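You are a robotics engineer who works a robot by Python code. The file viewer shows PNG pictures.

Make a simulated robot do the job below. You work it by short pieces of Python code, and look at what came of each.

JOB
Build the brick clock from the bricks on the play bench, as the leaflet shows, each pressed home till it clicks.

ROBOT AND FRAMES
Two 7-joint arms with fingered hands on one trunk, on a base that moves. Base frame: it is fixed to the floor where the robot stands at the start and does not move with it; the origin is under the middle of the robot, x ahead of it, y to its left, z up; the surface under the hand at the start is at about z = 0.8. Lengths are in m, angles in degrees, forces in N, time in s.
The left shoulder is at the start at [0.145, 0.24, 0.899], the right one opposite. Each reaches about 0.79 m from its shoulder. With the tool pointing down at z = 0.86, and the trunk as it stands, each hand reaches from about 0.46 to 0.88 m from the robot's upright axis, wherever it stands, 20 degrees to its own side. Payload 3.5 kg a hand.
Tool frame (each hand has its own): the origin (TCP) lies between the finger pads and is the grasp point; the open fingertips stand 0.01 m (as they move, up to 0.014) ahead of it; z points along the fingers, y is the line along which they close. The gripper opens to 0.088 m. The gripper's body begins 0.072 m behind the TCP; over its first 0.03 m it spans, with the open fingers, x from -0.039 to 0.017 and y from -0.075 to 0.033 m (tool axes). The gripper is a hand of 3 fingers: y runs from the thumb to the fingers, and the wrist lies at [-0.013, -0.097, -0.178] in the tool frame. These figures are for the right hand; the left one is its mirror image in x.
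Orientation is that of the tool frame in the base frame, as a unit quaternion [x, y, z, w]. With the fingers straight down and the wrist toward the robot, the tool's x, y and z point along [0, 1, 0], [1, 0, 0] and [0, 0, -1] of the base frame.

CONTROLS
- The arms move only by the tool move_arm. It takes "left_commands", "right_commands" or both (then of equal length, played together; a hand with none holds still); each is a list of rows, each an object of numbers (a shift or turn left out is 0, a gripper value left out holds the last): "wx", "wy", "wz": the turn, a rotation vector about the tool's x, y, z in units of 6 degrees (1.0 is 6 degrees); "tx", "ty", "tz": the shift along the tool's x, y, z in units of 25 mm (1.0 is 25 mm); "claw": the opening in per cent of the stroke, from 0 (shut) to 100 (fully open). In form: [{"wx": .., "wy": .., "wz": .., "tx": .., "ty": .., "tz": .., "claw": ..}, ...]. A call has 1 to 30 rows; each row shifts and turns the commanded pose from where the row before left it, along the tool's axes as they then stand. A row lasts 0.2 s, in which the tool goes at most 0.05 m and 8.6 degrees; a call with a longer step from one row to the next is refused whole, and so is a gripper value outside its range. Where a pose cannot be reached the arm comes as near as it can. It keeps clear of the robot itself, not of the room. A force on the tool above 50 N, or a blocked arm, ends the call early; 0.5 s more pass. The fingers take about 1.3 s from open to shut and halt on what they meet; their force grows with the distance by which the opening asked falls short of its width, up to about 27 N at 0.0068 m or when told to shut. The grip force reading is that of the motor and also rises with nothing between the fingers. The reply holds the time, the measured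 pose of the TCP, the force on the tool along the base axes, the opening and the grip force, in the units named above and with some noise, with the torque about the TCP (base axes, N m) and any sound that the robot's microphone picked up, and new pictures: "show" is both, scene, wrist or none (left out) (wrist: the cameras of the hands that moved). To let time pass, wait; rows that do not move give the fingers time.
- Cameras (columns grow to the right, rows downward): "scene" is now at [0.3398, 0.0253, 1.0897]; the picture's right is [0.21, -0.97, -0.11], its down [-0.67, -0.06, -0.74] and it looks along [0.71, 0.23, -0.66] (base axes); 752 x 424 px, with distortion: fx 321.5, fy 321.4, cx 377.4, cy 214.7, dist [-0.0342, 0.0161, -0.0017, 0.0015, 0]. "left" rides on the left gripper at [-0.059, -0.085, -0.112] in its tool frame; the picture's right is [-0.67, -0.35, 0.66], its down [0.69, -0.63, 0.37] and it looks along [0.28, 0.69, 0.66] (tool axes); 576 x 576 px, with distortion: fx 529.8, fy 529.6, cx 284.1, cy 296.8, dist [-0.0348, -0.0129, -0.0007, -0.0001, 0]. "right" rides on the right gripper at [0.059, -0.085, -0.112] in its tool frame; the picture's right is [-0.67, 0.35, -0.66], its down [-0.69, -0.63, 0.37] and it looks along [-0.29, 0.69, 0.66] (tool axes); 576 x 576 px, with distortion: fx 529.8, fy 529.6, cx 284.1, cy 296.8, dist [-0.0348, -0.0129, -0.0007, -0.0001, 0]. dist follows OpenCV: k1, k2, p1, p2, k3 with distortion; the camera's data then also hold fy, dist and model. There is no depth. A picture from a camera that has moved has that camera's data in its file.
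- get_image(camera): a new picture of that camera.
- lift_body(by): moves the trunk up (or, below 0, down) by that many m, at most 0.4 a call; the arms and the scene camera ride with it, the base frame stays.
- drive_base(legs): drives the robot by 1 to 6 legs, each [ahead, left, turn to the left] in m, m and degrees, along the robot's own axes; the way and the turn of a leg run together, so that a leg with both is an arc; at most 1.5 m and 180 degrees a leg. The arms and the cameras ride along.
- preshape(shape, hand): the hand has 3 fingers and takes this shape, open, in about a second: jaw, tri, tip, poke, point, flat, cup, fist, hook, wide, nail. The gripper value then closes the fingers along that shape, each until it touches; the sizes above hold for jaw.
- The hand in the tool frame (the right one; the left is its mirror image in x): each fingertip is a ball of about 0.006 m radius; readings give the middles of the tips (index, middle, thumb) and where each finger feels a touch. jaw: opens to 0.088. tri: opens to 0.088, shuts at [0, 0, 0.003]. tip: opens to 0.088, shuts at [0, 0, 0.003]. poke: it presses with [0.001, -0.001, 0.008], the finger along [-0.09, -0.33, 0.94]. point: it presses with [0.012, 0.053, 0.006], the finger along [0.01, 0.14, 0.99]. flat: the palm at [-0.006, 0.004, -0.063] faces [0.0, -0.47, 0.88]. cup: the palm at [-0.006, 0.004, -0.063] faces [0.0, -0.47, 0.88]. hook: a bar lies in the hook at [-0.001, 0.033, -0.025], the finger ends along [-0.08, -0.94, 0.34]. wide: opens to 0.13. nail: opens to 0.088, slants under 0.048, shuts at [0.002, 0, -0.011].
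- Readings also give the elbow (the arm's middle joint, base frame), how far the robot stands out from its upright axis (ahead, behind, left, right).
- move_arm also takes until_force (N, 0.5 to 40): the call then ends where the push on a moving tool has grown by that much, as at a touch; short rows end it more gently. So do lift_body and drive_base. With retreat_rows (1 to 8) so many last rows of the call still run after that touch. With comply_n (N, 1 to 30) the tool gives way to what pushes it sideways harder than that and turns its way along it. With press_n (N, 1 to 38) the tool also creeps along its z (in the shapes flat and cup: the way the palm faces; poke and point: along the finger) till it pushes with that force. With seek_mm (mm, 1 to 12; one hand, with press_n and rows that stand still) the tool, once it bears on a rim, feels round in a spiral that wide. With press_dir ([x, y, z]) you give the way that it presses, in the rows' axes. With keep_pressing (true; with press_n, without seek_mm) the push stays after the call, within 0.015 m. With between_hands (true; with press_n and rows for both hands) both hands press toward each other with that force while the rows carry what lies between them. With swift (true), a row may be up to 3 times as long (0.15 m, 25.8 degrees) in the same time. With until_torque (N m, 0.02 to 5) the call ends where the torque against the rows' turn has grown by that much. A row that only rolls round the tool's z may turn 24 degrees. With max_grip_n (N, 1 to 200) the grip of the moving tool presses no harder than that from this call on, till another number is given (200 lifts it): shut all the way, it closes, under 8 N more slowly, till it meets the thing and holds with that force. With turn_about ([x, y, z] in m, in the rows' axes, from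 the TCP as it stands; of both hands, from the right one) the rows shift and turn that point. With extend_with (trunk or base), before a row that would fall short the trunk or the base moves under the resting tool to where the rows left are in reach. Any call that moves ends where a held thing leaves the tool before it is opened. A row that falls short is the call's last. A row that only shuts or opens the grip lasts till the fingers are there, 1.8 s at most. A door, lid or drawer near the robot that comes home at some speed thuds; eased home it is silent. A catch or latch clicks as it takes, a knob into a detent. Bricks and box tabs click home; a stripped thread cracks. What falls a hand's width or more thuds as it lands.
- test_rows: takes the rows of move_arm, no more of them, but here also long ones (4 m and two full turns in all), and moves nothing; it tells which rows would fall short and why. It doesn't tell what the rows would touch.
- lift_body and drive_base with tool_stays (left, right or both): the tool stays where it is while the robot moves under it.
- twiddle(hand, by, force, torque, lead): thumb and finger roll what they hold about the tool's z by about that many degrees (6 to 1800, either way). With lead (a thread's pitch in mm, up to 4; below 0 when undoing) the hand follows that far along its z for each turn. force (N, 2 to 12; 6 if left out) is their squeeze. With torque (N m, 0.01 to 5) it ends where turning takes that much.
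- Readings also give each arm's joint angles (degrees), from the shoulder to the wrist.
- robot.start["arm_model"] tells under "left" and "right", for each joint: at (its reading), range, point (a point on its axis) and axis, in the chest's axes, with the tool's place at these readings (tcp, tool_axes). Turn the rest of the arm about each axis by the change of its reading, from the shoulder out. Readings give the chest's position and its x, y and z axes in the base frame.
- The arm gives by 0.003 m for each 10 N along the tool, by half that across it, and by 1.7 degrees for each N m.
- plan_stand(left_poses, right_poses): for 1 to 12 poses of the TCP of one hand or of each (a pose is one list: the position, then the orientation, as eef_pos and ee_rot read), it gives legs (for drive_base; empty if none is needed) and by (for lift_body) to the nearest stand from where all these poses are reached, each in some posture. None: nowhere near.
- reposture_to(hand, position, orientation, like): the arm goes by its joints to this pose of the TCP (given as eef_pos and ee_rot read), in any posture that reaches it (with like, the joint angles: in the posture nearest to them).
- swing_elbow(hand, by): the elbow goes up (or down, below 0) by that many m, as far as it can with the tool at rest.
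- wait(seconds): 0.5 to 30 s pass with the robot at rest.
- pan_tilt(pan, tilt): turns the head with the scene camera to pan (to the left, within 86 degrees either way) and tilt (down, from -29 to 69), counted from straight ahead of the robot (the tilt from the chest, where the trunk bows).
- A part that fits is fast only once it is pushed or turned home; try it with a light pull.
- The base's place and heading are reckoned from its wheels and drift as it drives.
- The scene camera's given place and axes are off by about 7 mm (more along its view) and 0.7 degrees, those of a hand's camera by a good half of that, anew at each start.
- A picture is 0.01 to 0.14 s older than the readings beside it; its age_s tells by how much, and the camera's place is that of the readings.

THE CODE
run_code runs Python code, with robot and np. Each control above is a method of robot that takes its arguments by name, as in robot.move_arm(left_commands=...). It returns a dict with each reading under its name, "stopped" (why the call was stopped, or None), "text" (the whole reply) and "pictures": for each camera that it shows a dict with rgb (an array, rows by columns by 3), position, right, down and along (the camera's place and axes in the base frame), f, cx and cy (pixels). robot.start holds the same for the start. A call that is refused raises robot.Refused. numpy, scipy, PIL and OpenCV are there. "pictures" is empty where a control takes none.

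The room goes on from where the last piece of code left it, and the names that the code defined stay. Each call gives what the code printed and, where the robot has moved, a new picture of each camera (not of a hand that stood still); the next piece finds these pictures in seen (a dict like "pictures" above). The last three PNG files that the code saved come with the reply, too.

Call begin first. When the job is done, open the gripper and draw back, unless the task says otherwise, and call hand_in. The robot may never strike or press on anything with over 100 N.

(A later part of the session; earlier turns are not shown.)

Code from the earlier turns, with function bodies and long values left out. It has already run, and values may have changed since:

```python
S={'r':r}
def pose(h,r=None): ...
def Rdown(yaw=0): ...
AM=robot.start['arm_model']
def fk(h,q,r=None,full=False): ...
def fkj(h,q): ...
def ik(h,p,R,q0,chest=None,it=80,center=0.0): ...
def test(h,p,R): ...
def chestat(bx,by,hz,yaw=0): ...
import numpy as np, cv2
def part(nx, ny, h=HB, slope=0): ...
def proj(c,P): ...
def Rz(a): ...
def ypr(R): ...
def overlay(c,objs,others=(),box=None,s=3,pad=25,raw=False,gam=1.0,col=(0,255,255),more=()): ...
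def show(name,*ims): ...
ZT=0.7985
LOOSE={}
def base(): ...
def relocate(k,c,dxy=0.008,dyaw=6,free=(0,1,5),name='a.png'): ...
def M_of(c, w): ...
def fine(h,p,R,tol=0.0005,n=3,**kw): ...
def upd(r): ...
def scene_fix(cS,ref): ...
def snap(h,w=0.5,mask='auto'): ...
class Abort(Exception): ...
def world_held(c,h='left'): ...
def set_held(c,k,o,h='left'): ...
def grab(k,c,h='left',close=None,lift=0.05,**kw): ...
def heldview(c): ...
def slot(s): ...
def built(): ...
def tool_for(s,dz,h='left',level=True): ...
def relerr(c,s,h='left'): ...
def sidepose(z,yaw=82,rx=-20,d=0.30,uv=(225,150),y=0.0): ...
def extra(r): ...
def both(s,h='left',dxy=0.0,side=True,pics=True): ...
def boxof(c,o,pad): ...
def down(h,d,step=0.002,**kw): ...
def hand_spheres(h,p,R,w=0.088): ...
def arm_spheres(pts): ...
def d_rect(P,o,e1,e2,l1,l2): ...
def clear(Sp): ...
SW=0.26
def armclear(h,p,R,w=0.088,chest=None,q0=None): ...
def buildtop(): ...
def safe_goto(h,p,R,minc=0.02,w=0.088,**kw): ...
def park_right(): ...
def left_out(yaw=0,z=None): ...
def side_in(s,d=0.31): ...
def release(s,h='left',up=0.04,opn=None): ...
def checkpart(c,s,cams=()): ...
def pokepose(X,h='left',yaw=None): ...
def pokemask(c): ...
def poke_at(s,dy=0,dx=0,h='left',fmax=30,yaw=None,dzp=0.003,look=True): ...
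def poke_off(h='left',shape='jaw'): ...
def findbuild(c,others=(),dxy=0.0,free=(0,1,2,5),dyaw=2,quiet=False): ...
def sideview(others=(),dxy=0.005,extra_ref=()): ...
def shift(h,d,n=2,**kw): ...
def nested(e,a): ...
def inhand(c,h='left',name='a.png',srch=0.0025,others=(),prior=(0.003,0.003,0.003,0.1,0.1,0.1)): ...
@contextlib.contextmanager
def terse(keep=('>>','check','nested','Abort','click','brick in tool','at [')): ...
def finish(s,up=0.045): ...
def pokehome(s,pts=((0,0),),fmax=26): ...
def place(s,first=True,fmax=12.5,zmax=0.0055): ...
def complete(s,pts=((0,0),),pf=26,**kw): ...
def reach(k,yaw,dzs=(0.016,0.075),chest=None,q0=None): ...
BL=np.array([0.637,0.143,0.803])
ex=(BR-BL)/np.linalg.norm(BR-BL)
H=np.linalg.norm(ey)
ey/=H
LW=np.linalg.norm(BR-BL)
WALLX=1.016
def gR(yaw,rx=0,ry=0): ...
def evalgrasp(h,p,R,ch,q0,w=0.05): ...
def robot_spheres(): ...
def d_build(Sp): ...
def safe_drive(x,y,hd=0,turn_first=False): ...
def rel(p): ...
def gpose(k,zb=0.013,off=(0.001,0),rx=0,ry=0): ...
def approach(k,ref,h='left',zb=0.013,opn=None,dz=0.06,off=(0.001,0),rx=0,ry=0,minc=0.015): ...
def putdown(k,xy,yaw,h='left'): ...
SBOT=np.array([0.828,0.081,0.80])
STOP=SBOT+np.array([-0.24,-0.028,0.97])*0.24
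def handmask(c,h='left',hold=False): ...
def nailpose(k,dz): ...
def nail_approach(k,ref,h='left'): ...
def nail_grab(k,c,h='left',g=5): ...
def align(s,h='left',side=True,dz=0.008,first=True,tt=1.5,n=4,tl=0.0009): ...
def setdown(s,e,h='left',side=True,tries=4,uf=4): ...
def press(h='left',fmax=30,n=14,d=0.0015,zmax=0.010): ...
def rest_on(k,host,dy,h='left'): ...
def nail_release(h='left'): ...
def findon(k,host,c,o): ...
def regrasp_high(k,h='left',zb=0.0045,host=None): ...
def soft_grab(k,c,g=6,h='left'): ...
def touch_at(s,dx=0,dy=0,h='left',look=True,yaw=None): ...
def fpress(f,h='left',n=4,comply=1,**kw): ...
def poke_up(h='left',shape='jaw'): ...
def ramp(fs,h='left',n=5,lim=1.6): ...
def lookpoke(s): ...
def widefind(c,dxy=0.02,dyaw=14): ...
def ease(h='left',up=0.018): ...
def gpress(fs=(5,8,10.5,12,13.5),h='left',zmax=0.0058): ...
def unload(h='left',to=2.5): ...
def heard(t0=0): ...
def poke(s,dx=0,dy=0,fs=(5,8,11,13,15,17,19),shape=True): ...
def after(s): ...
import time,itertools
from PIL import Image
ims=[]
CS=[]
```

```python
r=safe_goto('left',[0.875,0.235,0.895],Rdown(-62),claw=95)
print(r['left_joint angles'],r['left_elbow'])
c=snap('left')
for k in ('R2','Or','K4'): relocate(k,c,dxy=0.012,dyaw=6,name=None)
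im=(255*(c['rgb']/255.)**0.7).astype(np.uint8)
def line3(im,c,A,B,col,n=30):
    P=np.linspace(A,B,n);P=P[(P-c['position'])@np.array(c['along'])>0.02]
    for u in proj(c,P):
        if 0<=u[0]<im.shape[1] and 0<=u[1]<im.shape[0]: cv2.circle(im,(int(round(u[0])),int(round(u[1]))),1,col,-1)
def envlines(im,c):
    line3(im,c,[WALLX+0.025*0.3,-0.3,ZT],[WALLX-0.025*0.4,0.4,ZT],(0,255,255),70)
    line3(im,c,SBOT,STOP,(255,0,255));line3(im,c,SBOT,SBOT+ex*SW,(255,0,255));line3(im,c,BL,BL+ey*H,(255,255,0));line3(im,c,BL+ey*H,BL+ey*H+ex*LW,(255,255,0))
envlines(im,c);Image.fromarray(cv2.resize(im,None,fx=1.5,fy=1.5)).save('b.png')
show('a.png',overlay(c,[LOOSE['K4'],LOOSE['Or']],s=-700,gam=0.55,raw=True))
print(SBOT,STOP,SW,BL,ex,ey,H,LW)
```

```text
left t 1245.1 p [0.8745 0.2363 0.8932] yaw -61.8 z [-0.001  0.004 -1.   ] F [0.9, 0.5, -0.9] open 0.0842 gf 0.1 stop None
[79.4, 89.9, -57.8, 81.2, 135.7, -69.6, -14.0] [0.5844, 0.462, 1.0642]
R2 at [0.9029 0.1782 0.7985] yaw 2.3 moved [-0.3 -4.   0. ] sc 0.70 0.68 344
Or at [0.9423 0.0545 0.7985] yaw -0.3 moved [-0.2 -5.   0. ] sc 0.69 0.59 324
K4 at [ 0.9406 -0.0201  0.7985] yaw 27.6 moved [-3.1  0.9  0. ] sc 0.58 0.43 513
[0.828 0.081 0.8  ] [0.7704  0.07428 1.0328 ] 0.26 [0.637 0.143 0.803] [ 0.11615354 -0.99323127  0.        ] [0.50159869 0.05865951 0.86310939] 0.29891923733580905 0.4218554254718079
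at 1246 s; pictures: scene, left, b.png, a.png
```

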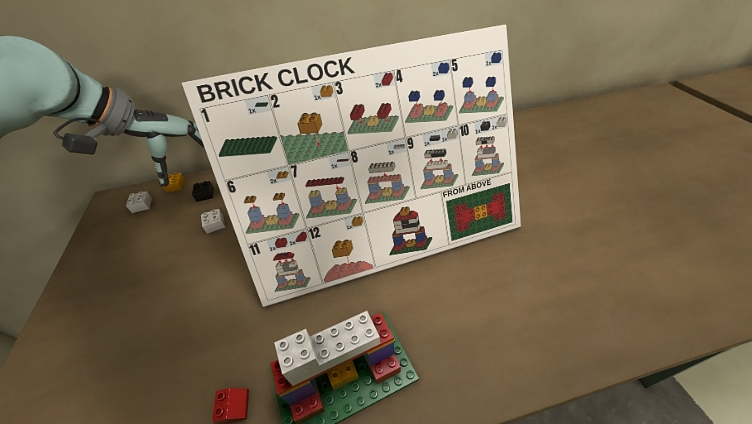

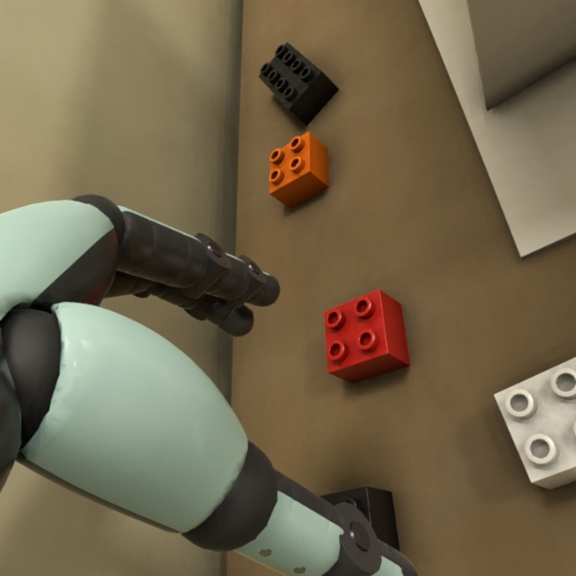

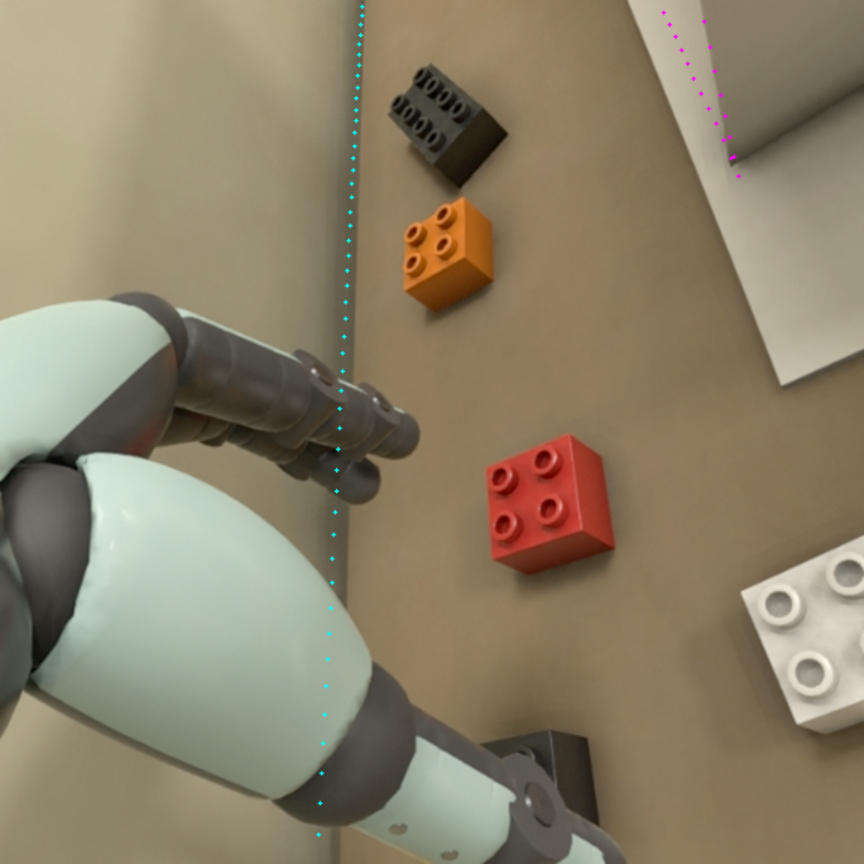

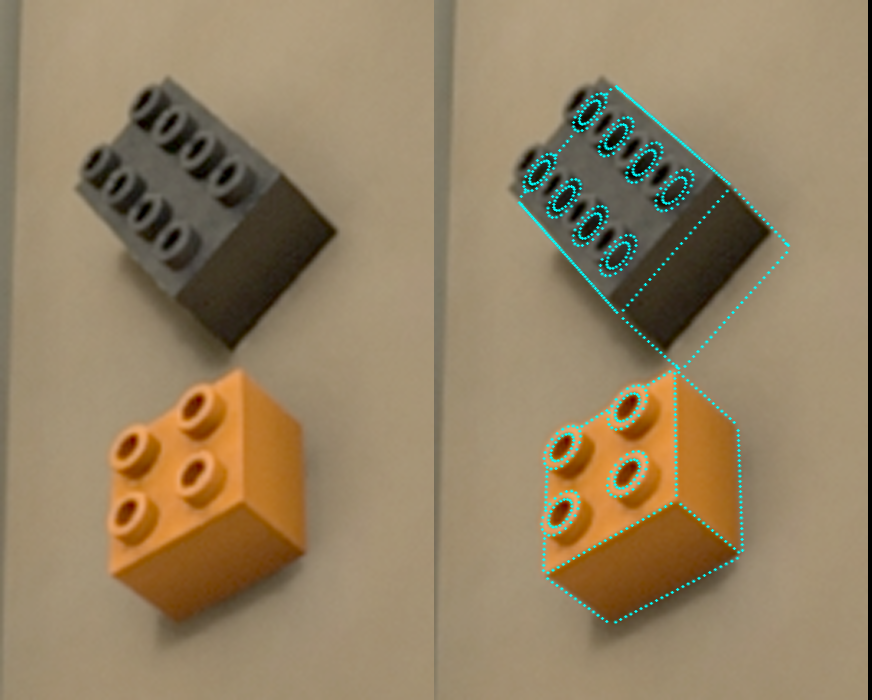

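```python
m,t,R=LOOSE['K4'];LOOSE['K4']=(part(4,2),t+R@[0,-0.008,0],Rz(ypr(R)[0]-90))
relocate('K4',c,dxy=0.002,dyaw=0,name=None)
show('a.png',overlay(c,[LOOSE['K4']],s=-600,gam=0.55,raw=True))
tK=LOOSE['K4'][1];yk=ypr(LOOSE['K4'][2])[0]
def selfmotion(h,p,R,ch,q0,w=0.08,n=14):
    out=[];q,e,m,pts=ik(h,p,R,q0,ch,it=60,center=0.3)
    if e>1.5e-3: return out
    for sg in (1,-1):
        qq=q.copy();prev=None
        for i in range(n):
            P,A,J,_=fkj(h,qq);nv=np.linalg.svd(J)[2][-1]
            if prev is None: nv*=sg*np.sign(nv[2])
            elif nv@prev<0: nv=-nv
            prev=nv
            qq,e,m,pts=ik(h,p,R,qq+nv*(9 if (i or sg<0) else 0),ch,it=15)
            if e>1.5e-3 or m<1: break
            A_=arm_spheres(pts);d=clear(A_);on=A_[:,0]>0.41-A_[:,3]
            out.append((round(pts[3][2],3),round(min(d['leaf'],d['prop']),3),round((A_[on,2]-A_[on,3]-ZT).min(),3),round(m)))
    return sorted(out)
for st in ((0.16,0.09,-22),(0.162,0.18,-48),(0.162,0.22,-48)):
  for hz in (1.025,0.98,0.94):
    for ry in (-5,):
        o=selfmotion('left',tK+[0,0,0.055],gR(yk,0,ry),chestat(st[0],st[1],hz,st[2]),[70,70,-20,70,110,-80,15])
        print(st,hz,ry,[tuple(float(v) for v in x[:3]) for x in o[::2]])
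for ry in (0,-3,-5,-8):
    print(ry,[{k:round(float(v),3) for k,v in clear(hand_spheres('left',tK+[0,0,dz],gR(yk,0,ry),0.084)).items()} for dz in (0.015,0.055)])
```

```text
K4 at [ 0.9441 -0.0269  0.7985] yaw -62.2 moved [-0.2  0.3  0. ] sc 0.55 0.57 512
(0.16, 0.09, -22) 1.025 -5 []
(0.16, 0.09, -22) 0.98 -5 [(0.936, -0.053, 0.078), (0.937, -0.051, 0.078), (0.938, -0.048, 0.08), (0.941, -0.051, 0.082), (0.944, -0.05, 0.085), (0.948, -0.045, 0.089), (0.953, -0.041, 0.094), (0.958, -0.039, 0.1), (0.971, -0.039, 0.113), (0.985, -0.039, 0.118), (1.0, -0.04, 0.119), (1.015, -0.041, 0.12), (1.03, -0.041, 0.122), (1.043, -0.046, 0.123)]
(0.16, 0.09, -22) 0.94 -5 [(0.894, -0.057, 0.035), (0.895, -0.055, 0.036), (0.897, -0.057, 0.039), (0.901, -0.052, 0.042), (0.905, -0.053, 0.047), (0.91, -0.058, 0.052), (0.916, -0.053, 0.058), (0.928, -0.017, 0.069), (0.945, -0.016, 0.075), (0.964, -0.018, 0.076), (0.983, -0.022, 0.078), (1.001, -0.026, 0.079), (1.018, -0.031, 0.081), (1.034, -0.038, 0.083)]
(0.162, 0.18, -48) 1.025 -5 [(0.903, -0.057, 0.044), (0.904, -0.054, 0.046), (0.907, -0.052, 0.049), (0.912, -0.058, 0.054), (0.919, -0.052, 0.06), (0.926, -0.05, 0.068), (0.942, -0.008, 0.084), (0.965, -0.005, 0.106), (0.988, -0.005, 0.129), (1.01, -0.009, 0.152), (1.031, -0.014, 0.16), (1.05, -0.019, 0.162), (1.067, -0.025, 0.165), (1.083, -0.03, 0.167)]
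(0.162, 0.18, -48) 0.98 -5 [(0.865, -0.052, 0.006), (0.866, -0.04, 0.008), (0.87, -0.026, 0.012), (0.876, -0.012, 0.018), (0.884, 0.001, 0.026), (0.893, 0.007, 0.035), (0.916, 0.011, 0.058), (0.941, 0.011, 0.082), (0.966, 0.008, 0.107), (0.988, 0.003, 0.111), (1.008, -0.002, 0.113), (1.026, -0.008, 0.116), (1.043, -0.014, 0.119), (1.058, -0.02, 0.121)]
(0.162, 0.18, -48) 0.94 -5 [(0.838, -0.054, -0.021), (0.84, -0.052, -0.019), (0.844, -0.06, -0.015), (0.85, -0.061, -0.009), (0.857, -0.056, -0.002), (0.872, 0.013, 0.014), (0.896, 0.025, 0.038), (0.922, 0.022, 0.064), (0.946, 0.018, 0.067), (0.968, 0.012, 0.069), (0.986, 0.006, 0.072), (1.001, 0.001, 0.075), (1.016, -0.004, 0.078), (1.03, -0.009, 0.081)]
(0.162, 0.22, -48) 1.025 -5 [(0.919, -0.044, 0.061), (0.921, -0.037, 0.062), (0.924, -0.03, 0.065), (0.928, -0.022, 0.07), (0.934, -0.015, 0.076), (0.942, -0.055, 0.084), (0.95, -0.009, 0.091), (0.969, -0.005, 0.11), (0.989, -0.005, 0.131), (1.01, -0.008, 0.151), (1.029, -0.013, 0.162), (1.048, -0.018, 0.164), (1.065, -0.024, 0.166), (1.081, -0.029, 0.168)]
(0.162, 0.22, -48) 0.98 -5 [(0.878, -0.045, 0.019), (0.879, -0.03, 0.02), (0.882, -0.016, 0.023), (0.887, -0.056, 0.028), (0.893, 0.002, 0.034), (0.901, 0.007, 0.042), (0.92, 0.011, 0.062), (0.943, 0.013, 0.084), (0.966, 0.01, 0.107), (0.988, 0.006, 0.113), (1.008, 0.001, 0.115), (1.027, -0.005, 0.117), (1.044, -0.012, 0.12), (1.061, -0.019, 0.122)]
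(0.162, 0.22, -48) 0.94 -5 [(0.849, -0.052, -0.009), (0.851, -0.06, -0.007), (0.855, -0.01, -0.004), (0.861, -0.052, 0.003), (0.868, -0.06, 0.009), (0.878, 0.024, 0.019), (0.899, 0.027, 0.041), (0.923, 0.026, 0.064), (0.946, 0.021, 0.069), (0.967, 0.016, 0.071), (0.986, 0.01, 0.074), (1.004, 0.005, 0.077), (1.021, -0.002, 0.079), (1.037, -0.008, 0.082)]
0 [{'leaf': 0.07, 'wall': 0.03, 'prop': 0.013, 'table': 0.004}, {'leaf': 0.05, 'wall': 0.03, 'prop': 0.022, 'table': 0.044}]
-3 [{'leaf': 0.073, 'wall': 0.028, 'prop': 0.019, 'table': 0.004}, {'leaf': 0.053, 'wall': 0.028, 'prop': 0.029, 'table': 0.044}]
-5 [{'leaf': 0.076, 'wall': 0.026, 'prop': 0.024, 'table': 0.004}, {'leaf': 0.056, 'wall': 0.026, 'prop': 0.033, 'table': 0.044}]
-8 [{'leaf': 0.08, 'wall': 0.021, 'prop': 0.03, 'table': 0.004}, {'leaf': 0.06, 'wall': 0.021, 'prop': 0.04, 'table': 0.044}]
at 1246 s; pictures: a.png
```

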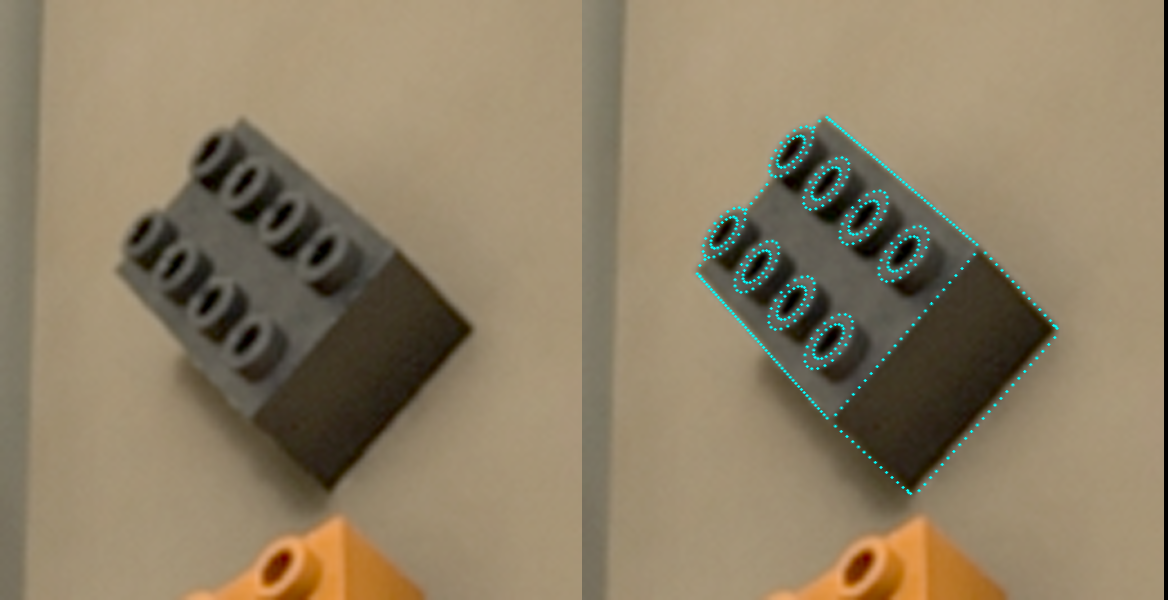

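```python
t0=time.time();res=[]
G=[]
for dy_,rx,ry in itertools.product((0,-5,-10),(0,-5,-8),(3,0,-3,-6,-9,-12)):
    R=gR(yk+dy_,rx,ry);d=[clear(hand_spheres('left',tK+[0,0,dz],R,0.084)) for dz in (0.015,0.046)]
    hc=min(min(x['leaf'],x['wall'],x['prop']) for x in d);wr=tK+R.apply([0.013,-0.097,-0.178])
    if hc>=0.021: G.append((dy_,rx,ry,hc,wr))
G.sort(key=lambda g:-(g[4][0]*0.62+g[4][1]*0.78-0.3*g[4][2]))
for g in G[:8]: print(g[:3],round(g[3],3),np.round(g[4],3))
for g in G[:1]+[x for x in G if x[1]==-5][:2]:
  for st in ((0.165,0.20,-40),(0.165,0.20,-50),(0.165,0.20,-60)):
    for hz in (1.025,0.98,0.955):
        o=selfmotion('left',tK+[0,0,0.046],gR(yk+g[0],g[1],g[2]),chestat(st[0],st[1],hz,st[2]),[70,70,-20,70,110,-80,15],n=9)
        o=[x for x in o if x[2]>0.045]
        print(g[:3],st,hz,[tuple(float(v) for v in x[:2]) for x in o[::2]])
print(time.time()-t0)
```

```text
(0, -8, -12) 0.022 [0.929 0.102 0.955]
(-5, -8, -9) 0.024 [0.933 0.099 0.957]
(-10, -8, -6) 0.023 [0.936 0.097 0.959]
(-5, -5, -9) 0.022 [0.937 0.092 0.963]
(-10, -8, -3) 0.025 [0.928 0.095 0.96 ]
(-5, -8, -6) 0.023 [0.925 0.096 0.959]
(0, -8, -9) 0.022 [0.922 0.098 0.957]
(0, -5, -9) 0.024 [0.927 0.091 0.963]
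(0, -8, -12) (0.165, 0.2, -40) 1.025 [(0.915, -0.031), (0.916, -0.04), (0.919, -0.049), (0.925, -0.002), (0.938, 0.007), (0.954, 0.012), (0.972, 0.013), (0.991, 0.012), (1.009, 0.009)]
(0, -8, -12) (0.165, 0.2, -40) 0.98 [(0.913, 0.033), (0.935, 0.033), (0.957, 0.031), (0.979, 0.027), (1.0, 0.023)]
(0, -8, -12) (0.165, 0.2, -40) 0.955 [(0.909, 0.042), (0.933, 0.04), (0.956, 0.037), (0.977, 0.032)]
(0, -8, -12) (0.165, 0.2, -50) 1.025 [(0.913, 0.017), (0.935, 0.023), (0.959, 0.023), (0.982, 0.021), (1.004, 0.018), (1.024, 0.014)]
(0, -8, -12) (0.165, 0.2, -50) 0.98 [(0.909, 0.038), (0.936, 0.037), (0.961, 0.033), (0.984, 0.029), (1.002, 0.024)]
(0, -8, -12) (0.165, 0.2, -50) 0.955 [(0.91, 0.044), (0.937, 0.041), (0.961, 0.036), (0.98, 0.032)]
(0, -8, -12) (0.165, 0.2, -60) 1.025 [(0.905, 0.019), (0.933, 0.024), (0.963, 0.022), (0.993, 0.019), (1.018, 0.014), (1.037, 0.008)]
(0, -8, -12) (0.165, 0.2, -60) 0.98 [(0.908, 0.035), (0.942, 0.031), (0.976, 0.025), (1.005, 0.018), (1.025, 0.011)]
(0, -8, -12) (0.165, 0.2, -60) 0.955 [(0.912, 0.038), (0.948, 0.032), (0.982, 0.023), (1.01, 0.014)]
(-5, -5, -9) (0.165, 0.2, -40) 1.025 [(0.936, -0.042), (0.937, -0.049), (0.94, -0.055), (0.943, -0.014), (0.953, -0.008), (0.966, -0.003), (0.981, -0.0), (0.997, 0.0), (1.013, -0.002)]
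(-5, -5, -9) (0.165, 0.2, -40) 0.98 [(0.906, 0.017), (0.923, 0.021), (0.942, 0.023), (0.963, 0.022), (0.983, 0.019), (1.003, 0.014)]
(-5, -5, -9) (0.165, 0.2, -40) 0.955 [(0.907, 0.033), (0.928, 0.034), (0.95, 0.031), (0.971, 0.026), (0.991, 0.021)]
(-5, -5, -9) (0.165, 0.2, -50) 1.025 [(0.908, -0.005), (0.923, 0.008), (0.943, 0.013), (0.964, 0.015), (0.986, 0.014), (1.007, 0.01), (1.026, 0.006)]
(-5, -5, -9) (0.165, 0.2, -50) 0.98 [(0.916, 0.031), (0.941, 0.031), (0.965, 0.027), (0.986, 0.022), (1.005, 0.017)]
(-5, -5, -9) (0.165, 0.2, -50) 0.955 [(0.916, 0.039), (0.941, 0.035), (0.963, 0.03), (0.982, 0.025)]
(-5, -5, -9) (0.165, 0.2, -60) 1.025 [(0.914, 0.011), (0.939, 0.015), (0.967, 0.016), (0.994, 0.012), (1.017, 0.007), (1.036, 0.002)]
(-5, -5, -9) (0.165, 0.2, -60) 0.98 [(0.915, 0.028), (0.946, 0.026), (0.977, 0.02), (1.002, 0.013), (1.02, 0.007)]
(-5, -5, -9) (0.165, 0.2, -60) 0.955 [(0.918, 0.032), (0.951, 0.027), (0.983, 0.018), (1.007, 0.01)]
(0, -5, -9) (0.165, 0.2, -40) 1.025 [(0.921, -0.036), (0.922, -0.027), (0.925, -0.019), (0.934, -0.009), (0.947, -0.001), (0.963, 0.004), (0.981, 0.004), (1.0, 0.002), (1.019, -0.002)]
(0, -5, -9) (0.165, 0.2, -40) 0.98 [(0.913, 0.023), (0.934, 0.024), (0.956, 0.022), (0.978, 0.019), (0.999, 0.014)]
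(0, -5, -9) (0.165, 0.2, -40) 0.955 [(0.909, 0.034), (0.932, 0.032), (0.955, 0.029), (0.977, 0.024), (0.998, 0.018)]
(0, -5, -9) (0.165, 0.2, -50) 1.025 [(0.913, 0.007), (0.934, 0.014), (0.957, 0.015), (0.981, 0.014), (1.004, 0.01), (1.024, 0.006)]
(0, -5, -9) (0.165, 0.2, -50) 0.98 [(0.907, 0.031), (0.934, 0.029), (0.96, 0.026), (0.983, 0.021), (1.002, 0.017)]
(0, -5, -9) (0.165, 0.2, -50) 0.955 [(0.908, 0.038), (0.935, 0.034), (0.959, 0.029), (0.979, 0.024), (0.996, 0.02)]
(0, -5, -9) (0.165, 0.2, -60) 1.025 [(0.904, 0.011), (0.931, 0.016), (0.961, 0.015), (0.991, 0.011), (1.017, 0.006), (1.037, 0.001)]
(0, -5, -9) (0.165, 0.2, -60) 0.98 [(0.905, 0.028), (0.939, 0.025), (0.972, 0.019), (1.002, 0.011), (1.023, 0.005)]
(0, -5, -9) (0.165, 0.2, -60) 0.955 [(0.909, 0.033), (0.944, 0.026), (0.979, 0.017), (1.012, 0.006), (1.029, -0.0)]
1.4298393726348877
at 1246 s; pictures: none, as the robot has not moved
```

```python
def now():
    h='left';p,R=pose(h);P,A,pts=fk(h,S['r'][h+'_joint angles'],full=True);A_=arm_spheres(pts);on=(A_[:,0]>0.41-A_[:,3])&(A_[:,1]<0.49+A_[:,3])
    dh=clear(hand_spheres(h,p,R,S['r'][h+'_opening']));da=clear(A_)
    print('tcp',np.round(p,3),'q',np.round(S['r'][h+'_joint angles']),'elbow',np.round(pts[3],3),'chest z',S['r']['chest position'][2],'\n  hand',{k:round(float(v),3) for k,v in dh.items()},'arm',{k:round(float(v),3) for k,v in da.items()},'build',round(d_build(robot_spheres()),3))
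r=safe_goto('left',[0.895,0.205,0.885],gR(-64,-4,-6),quiet=True);now()
b=base();d=Rz(-b[2])[:2,:2]@(np.array([0.160,0.195])-b[:2])
r=upd(robot.drive_base(legs=[[float(d[0]),float(d[1]),0.]],tool_stays='left'));extra(r);print(base(),r['stopped']);now()
```

```text
tcp [0.894 0.204 0.886] q [ 81.  82. -58.  70. 143. -72. -19.] elbow [0.608 0.433 1.046] chest z 1.0268 
  hand {'leaf': 0.09, 'wall': 0.072, 'prop': 0.117, 'table': 0.073} arm {'leaf': 0.122, 'wall': 0.088, 'prop': 0.209, 'table': 0.162} build 0.165
[  0.1598   0.196  -21.8   ] None
tcp [0.897 0.203 0.885] q [ 88.  70. -61.  70. 131. -68.  -8.] elbow [0.639 0.483 1.038] chest z 1.026 
  hand {'leaf': 0.091, 'wall': 0.068, 'prop': 0.119, 'table': 0.072} arm {'leaf': 0.122, 'wall': 0.087, 'prop': 0.209, 'table': 0.164} build 0.247
at 1249 s; pictures: scene, right, left
```

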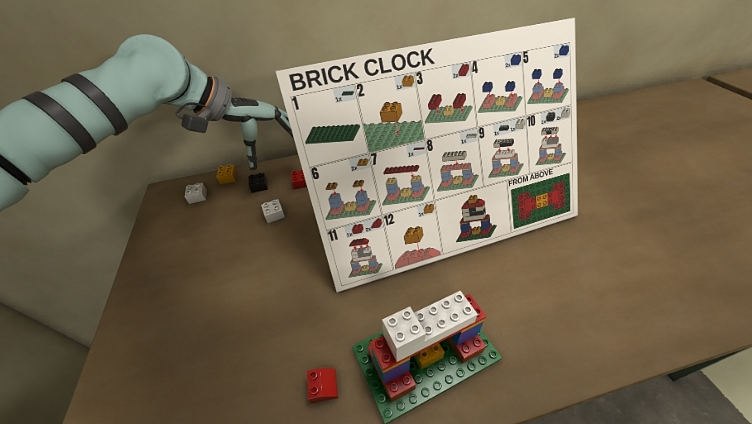

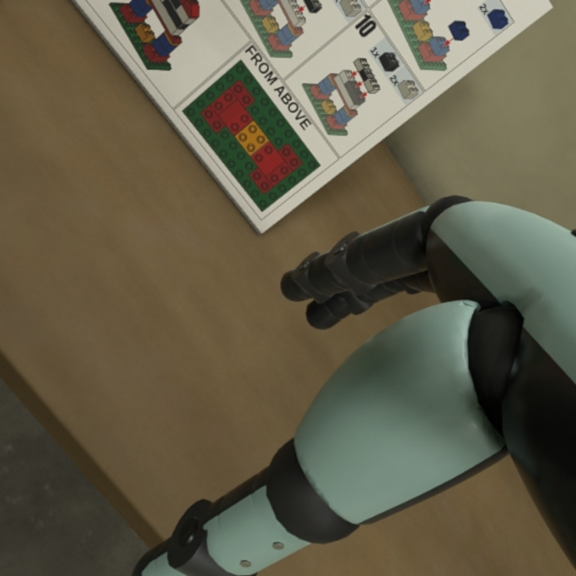

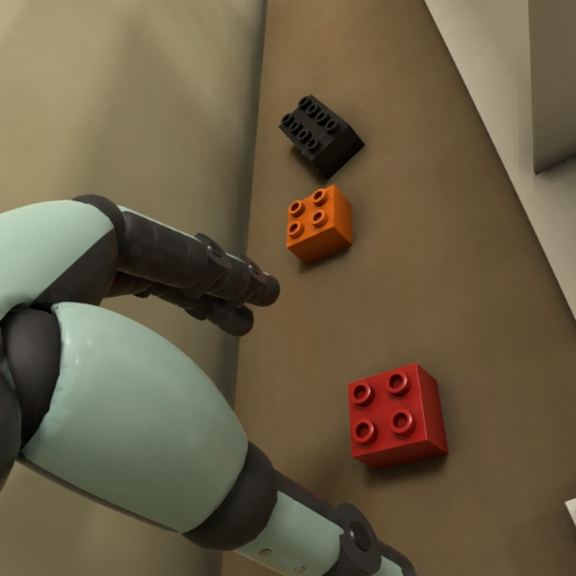

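```python
r=upd(robot.drive_base(legs=[[0.,0.,-26.0]],tool_stays='left'));extra(r);print(base(),r['stopped']);now()
r=upd(robot.pan_tilt(pan=55,tilt=62));Image.fromarray((255*(r['pictures']['scene']['rgb']/255.)**0.7).astype(np.uint8)).resize((1278,720)).save('a.png')
r=upd(robot.pan_tilt(pan=52,tilt=22))
```

```text
[  0.1595   0.1938 -47.9   ] None
tcp [0.895 0.205 0.884] q [ 68. 119. -74.  88. 165. -49. -36.] elbow [0.626 0.45  1.133] chest z 1.0267 
  hand {'leaf': 0.092, 'wall': 0.07, 'prop': 0.119, 'table': 0.071} arm {'leaf': 0.126, 'wall': 0.088, 'prop': 0.213, 'table': 0.158} build 0.144
at 1256 s; pictures: scene, right, a.png
```

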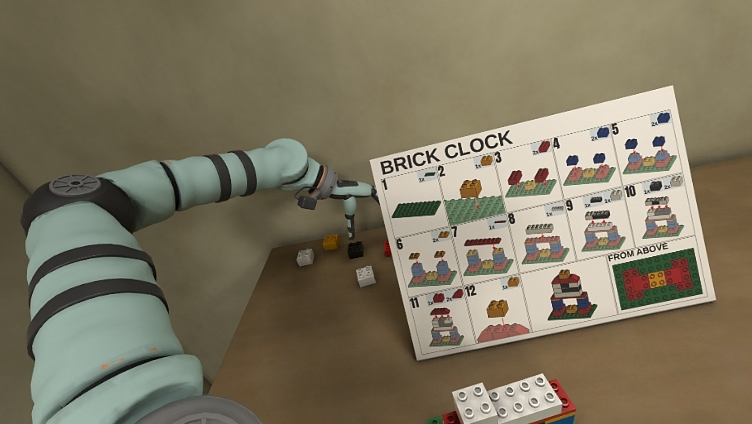

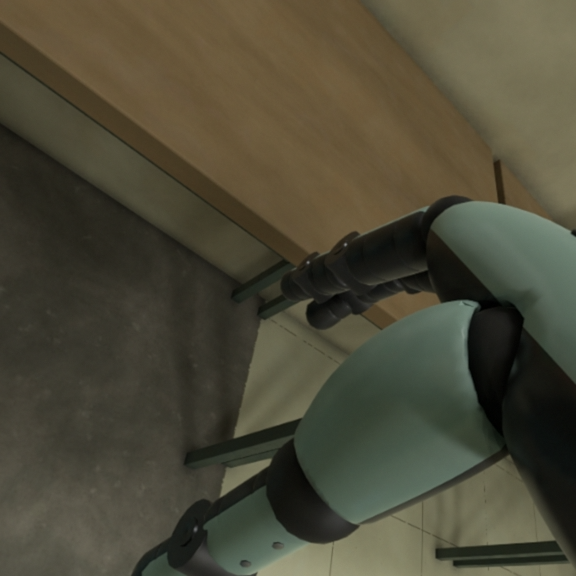

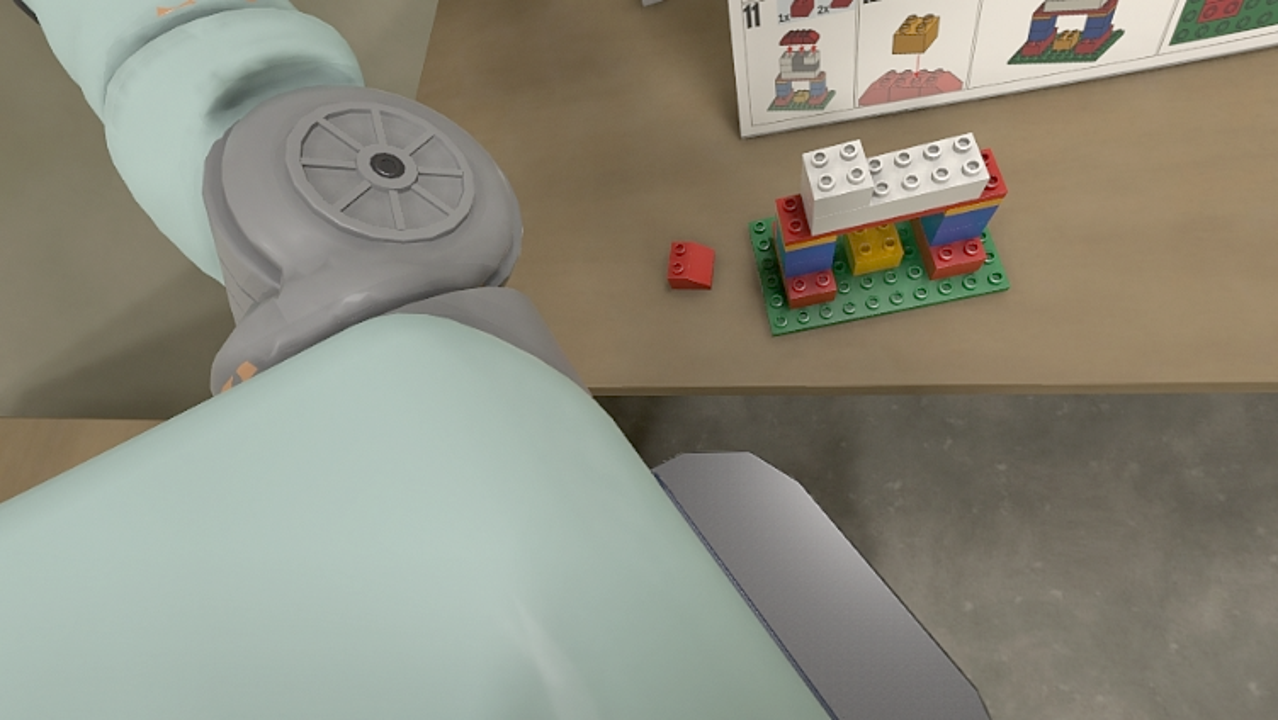

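```python
r=upd(robot.swing_elbow(hand='left',by=-0.08));extra(r);now()
r=upd(robot.pan_tilt(pan=55,tilt=62));cA=snap('scene')
r=upd(robot.lift_body(by=-0.02,tool_stays='left',until_force=8));extra(r);now()
cB=snap('scene')
Image.fromarray((255*(np.vstack([cA['rgb'],cB['rgb']])/255.)**0.7).astype(np.uint8)).resize((1128,1272)).save('a.png')
print(cA['position'],cB['position'],S['r']['stands out'])
```

```text
tcp [0.894 0.206 0.885] q [ 159.  127. -142.   86.  135.  -67.  -14.] elbow [0.626 0.471 1.051] chest z 1.0235 
  hand {'leaf': 0.093, 'wall': 0.071, 'prop': 0.119, 'table': 0.072} arm {'leaf': 0.126, 'wall': 0.088, 'prop': 0.213, 'table': 0.182} build 0.156
tcp [0.896 0.204 0.884] q [ 160.  129. -136.   88.  134.  -73.   -9.] elbow [0.628 0.47  1.025] chest z 1.0057 
  hand {'leaf': 0.091, 'wall': 0.07, 'prop': 0.119, 'table': 0.071} arm {'leaf': 0.127, 'wall': 0.087, 'prop': 0.214, 'table': 0.163} build 0.138
[0.3217 0.1006 1.1813] [0.3295 0.0921 1.1614] [0.55, 0.263, 0.664, 0.556]
at 1263 s; pictures: scene, right, a.png
```

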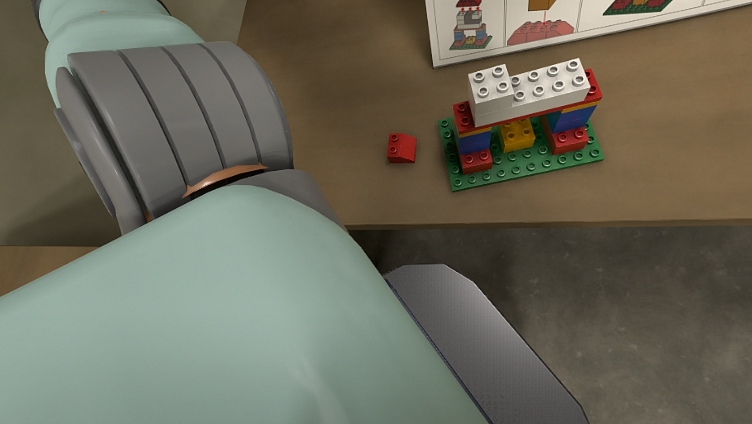

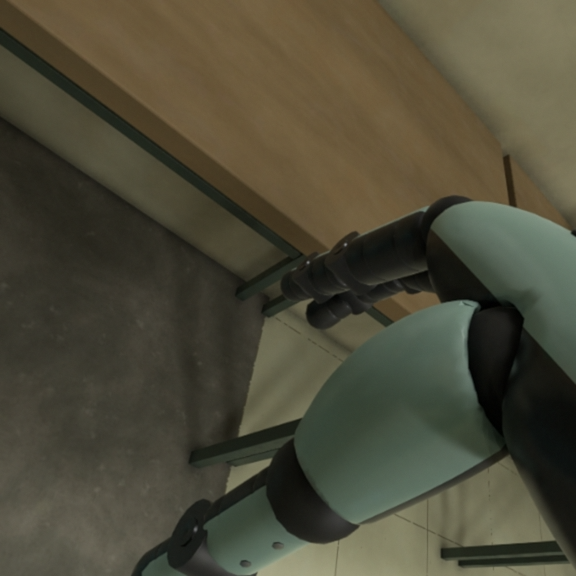

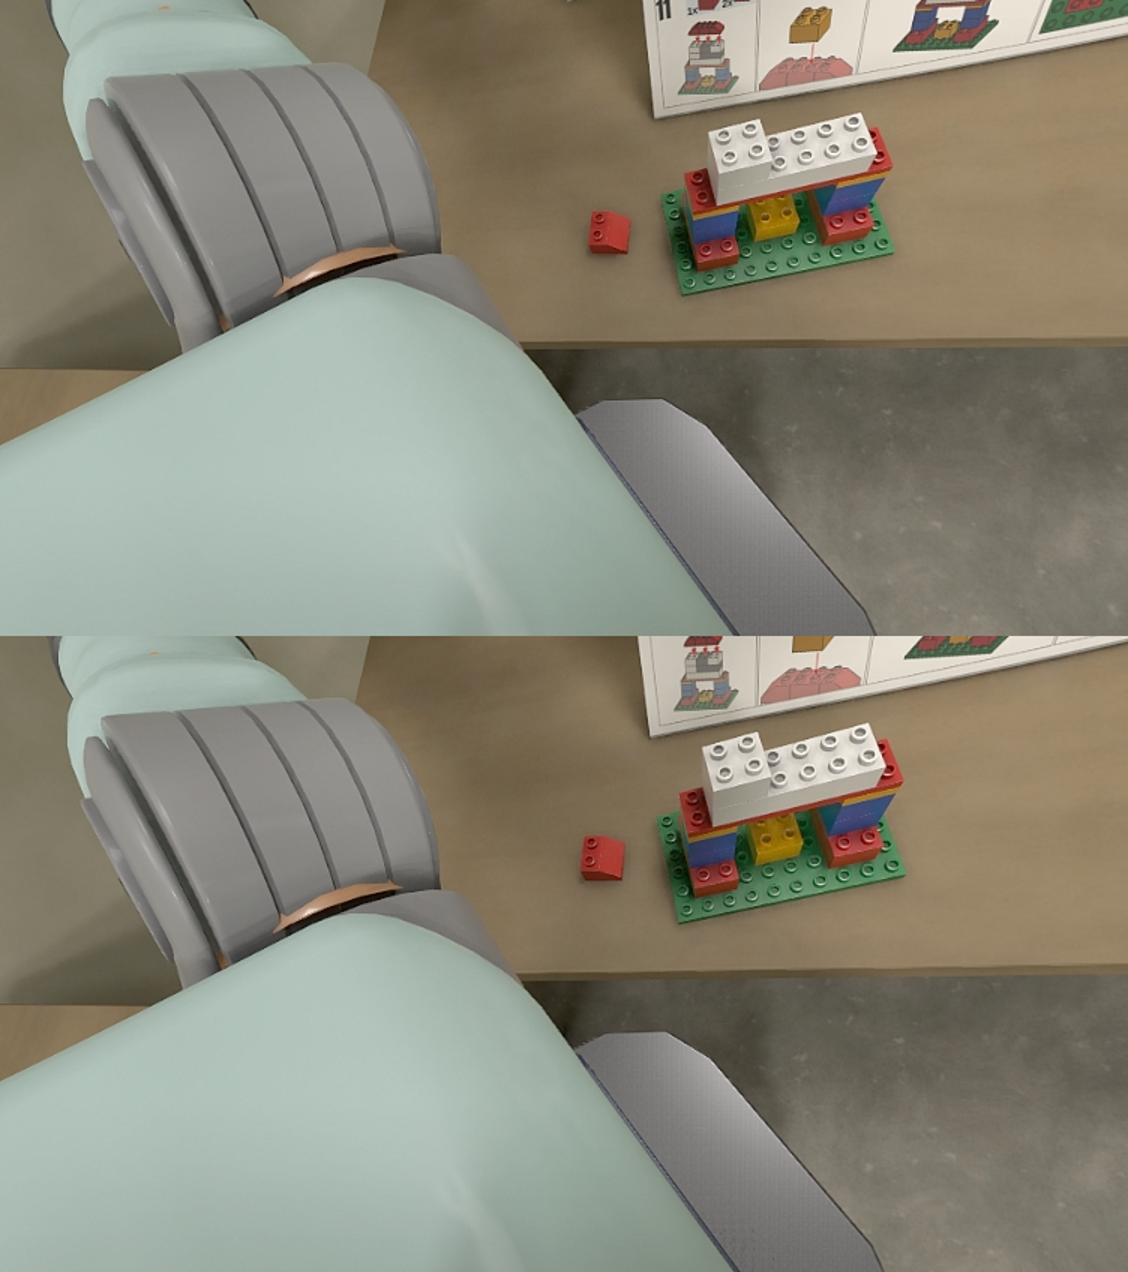

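```python
r=safe_goto('left',[0.915,0.135,0.87],gR(-65,-4,-9),quiet=True,step=0.015);now()
r=upd(robot.lift_body(by=-0.04,tool_stays='left',until_force=8));extra(r);now()
cB=snap('scene');Image.fromarray((255*(cB['rgb']/255.)**0.7).astype(np.uint8)).resize((1128,636)).save('a.png')
r=upd(robot.pan_tilt(pan=50,tilt=18))
```

```text
tcp [0.917 0.137 0.869] q [ 148.  109. -143.   81.  154.  -55.  -24.] elbow [0.665 0.411 1.09 ] chest z 1.0017 
  hand {'leaf': 0.06, 'wall': 0.045, 'prop': 0.109, 'table': 0.056} arm {'leaf': 0.088, 'wall': 0.059, 'prop': 0.168, 'table': 0.156} build 0.131
tcp [0.917 0.137 0.869] q [ 156.  118. -130.   84.  143.  -70.   -7.] elbow [0.667 0.419 1.017] chest z 0.9546 
  hand {'leaf': 0.06, 'wall': 0.045, 'prop': 0.109, 'table': 0.057} arm {'leaf': 0.089, 'wall': 0.059, 'prop': 0.167, 'table': 0.107} build 0.091
at 1270 s; pictures: scene, right, left, a.png
```

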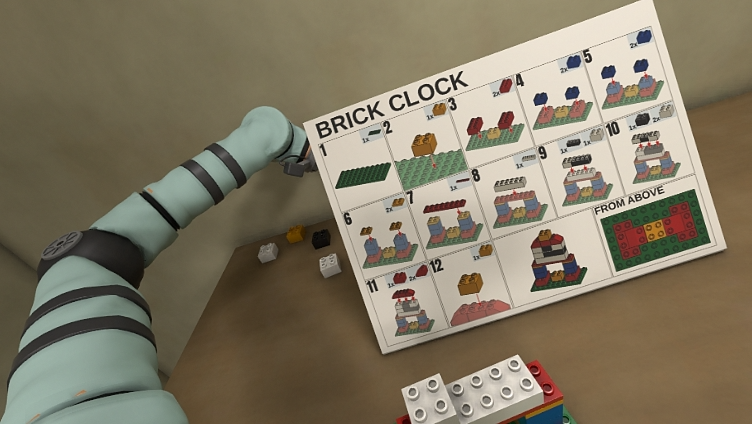

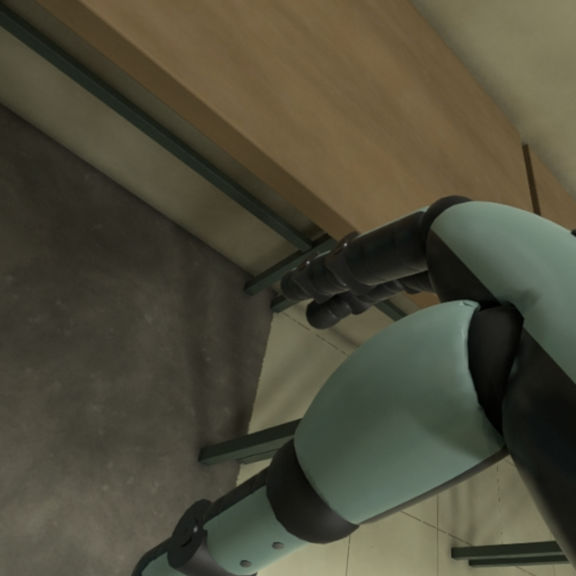

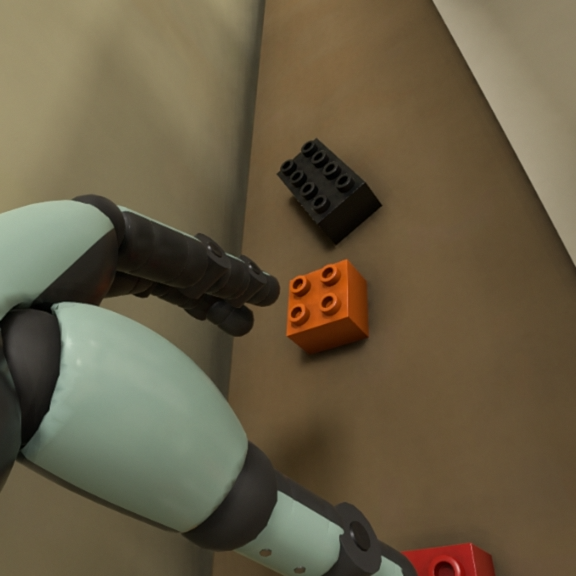

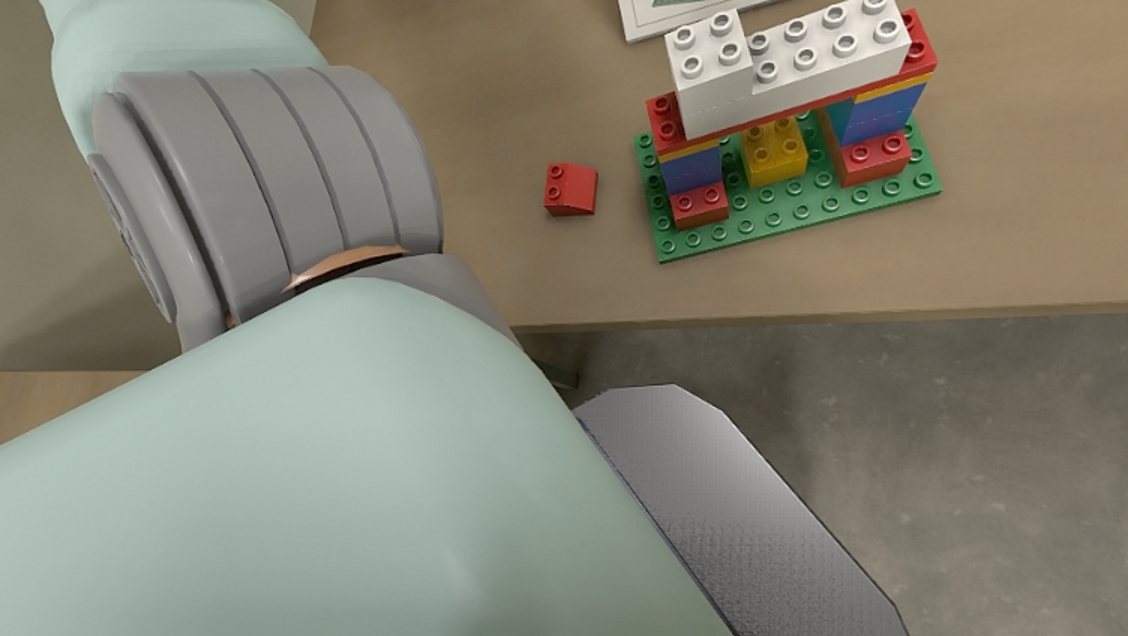

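```python
print(AM['left']['range'])
def manifold(h,p,R,q0,ch=None,n=30,st=14):
    q,e,m,pts=ik(h,p,R,q0,ch,it=60);out=[]
    if e>1.5e-3: return out
    for sg in (1,-1):
        qq=q.copy();prev=None;L=[]
        for i in range(n):
            P,A,J,_=fkj(h,qq);nv=np.linalg.svd(J)[2][-1]
            if prev is None: nv=nv*sg
            elif nv@prev<0: nv=-nv
            prev=nv
            qq,e,m,pts=ik(h,p,R,qq+nv*(st if (i or sg<0) else 0),ch,it=15)
            if e>1.5e-3 or m<0.5: break
            A_=arm_spheres(pts);d=clear(A_)
            L.append((np.round(qq).astype(int).tolist(),np.round(pts[3],3).tolist(),round(float(d['leaf']),3),round(float(d['table']),3)))
        out=out+L if sg==1 else L[::-1]+out
    return out
c=snap('left')
for k in ('Or','K4'): relocate(k,c,dxy=0.005,dyaw=3,name=None)
tK=LOOSE['K4'][1]
for P in (pose('left')[0],tK+[-0.015,0.09,0.06],tK+[0,0,0.046]):
    print('at',np.round(P,3))
    for x in manifold('left',P,gR(-65,-4,-9),S['r']['left_joint angles'] if P[1]>0.1 else [70,70,-20,70,110,-80,15]): print('  ',x)
```

```text
[[-66.0, 170.0], [-23.0, 147.0], [-147.0, 147.0], [2.0, 144.0], [-164.0, 164.0], [-164.0, 164.0], [-172.0, 172.0]]
Traceback (most recent call last):
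  File "code141", line 19, in <module>
    for k in ('Or','K4'): relocate(k,c,dxy=0.005,dyaw=3,name=None)
                          ~~~~~~~~^^^^^^^^^^^^^^^^^^^^^^^^^^^^^^^^
  File "code27", line 21, in relocate
    if dxy: o,sc=search([c],o,dxy=dxy,dyaw=dyaw,ystep=3,others=oth)
                 ~~~~~~^^^^^^^^^^^^^^^^^^^^^^^^^^^^^^^^^^^^^^^^^^^^
TypeError: list indices must be integers or slices, not str
at 1270 s; pictures: scene
```

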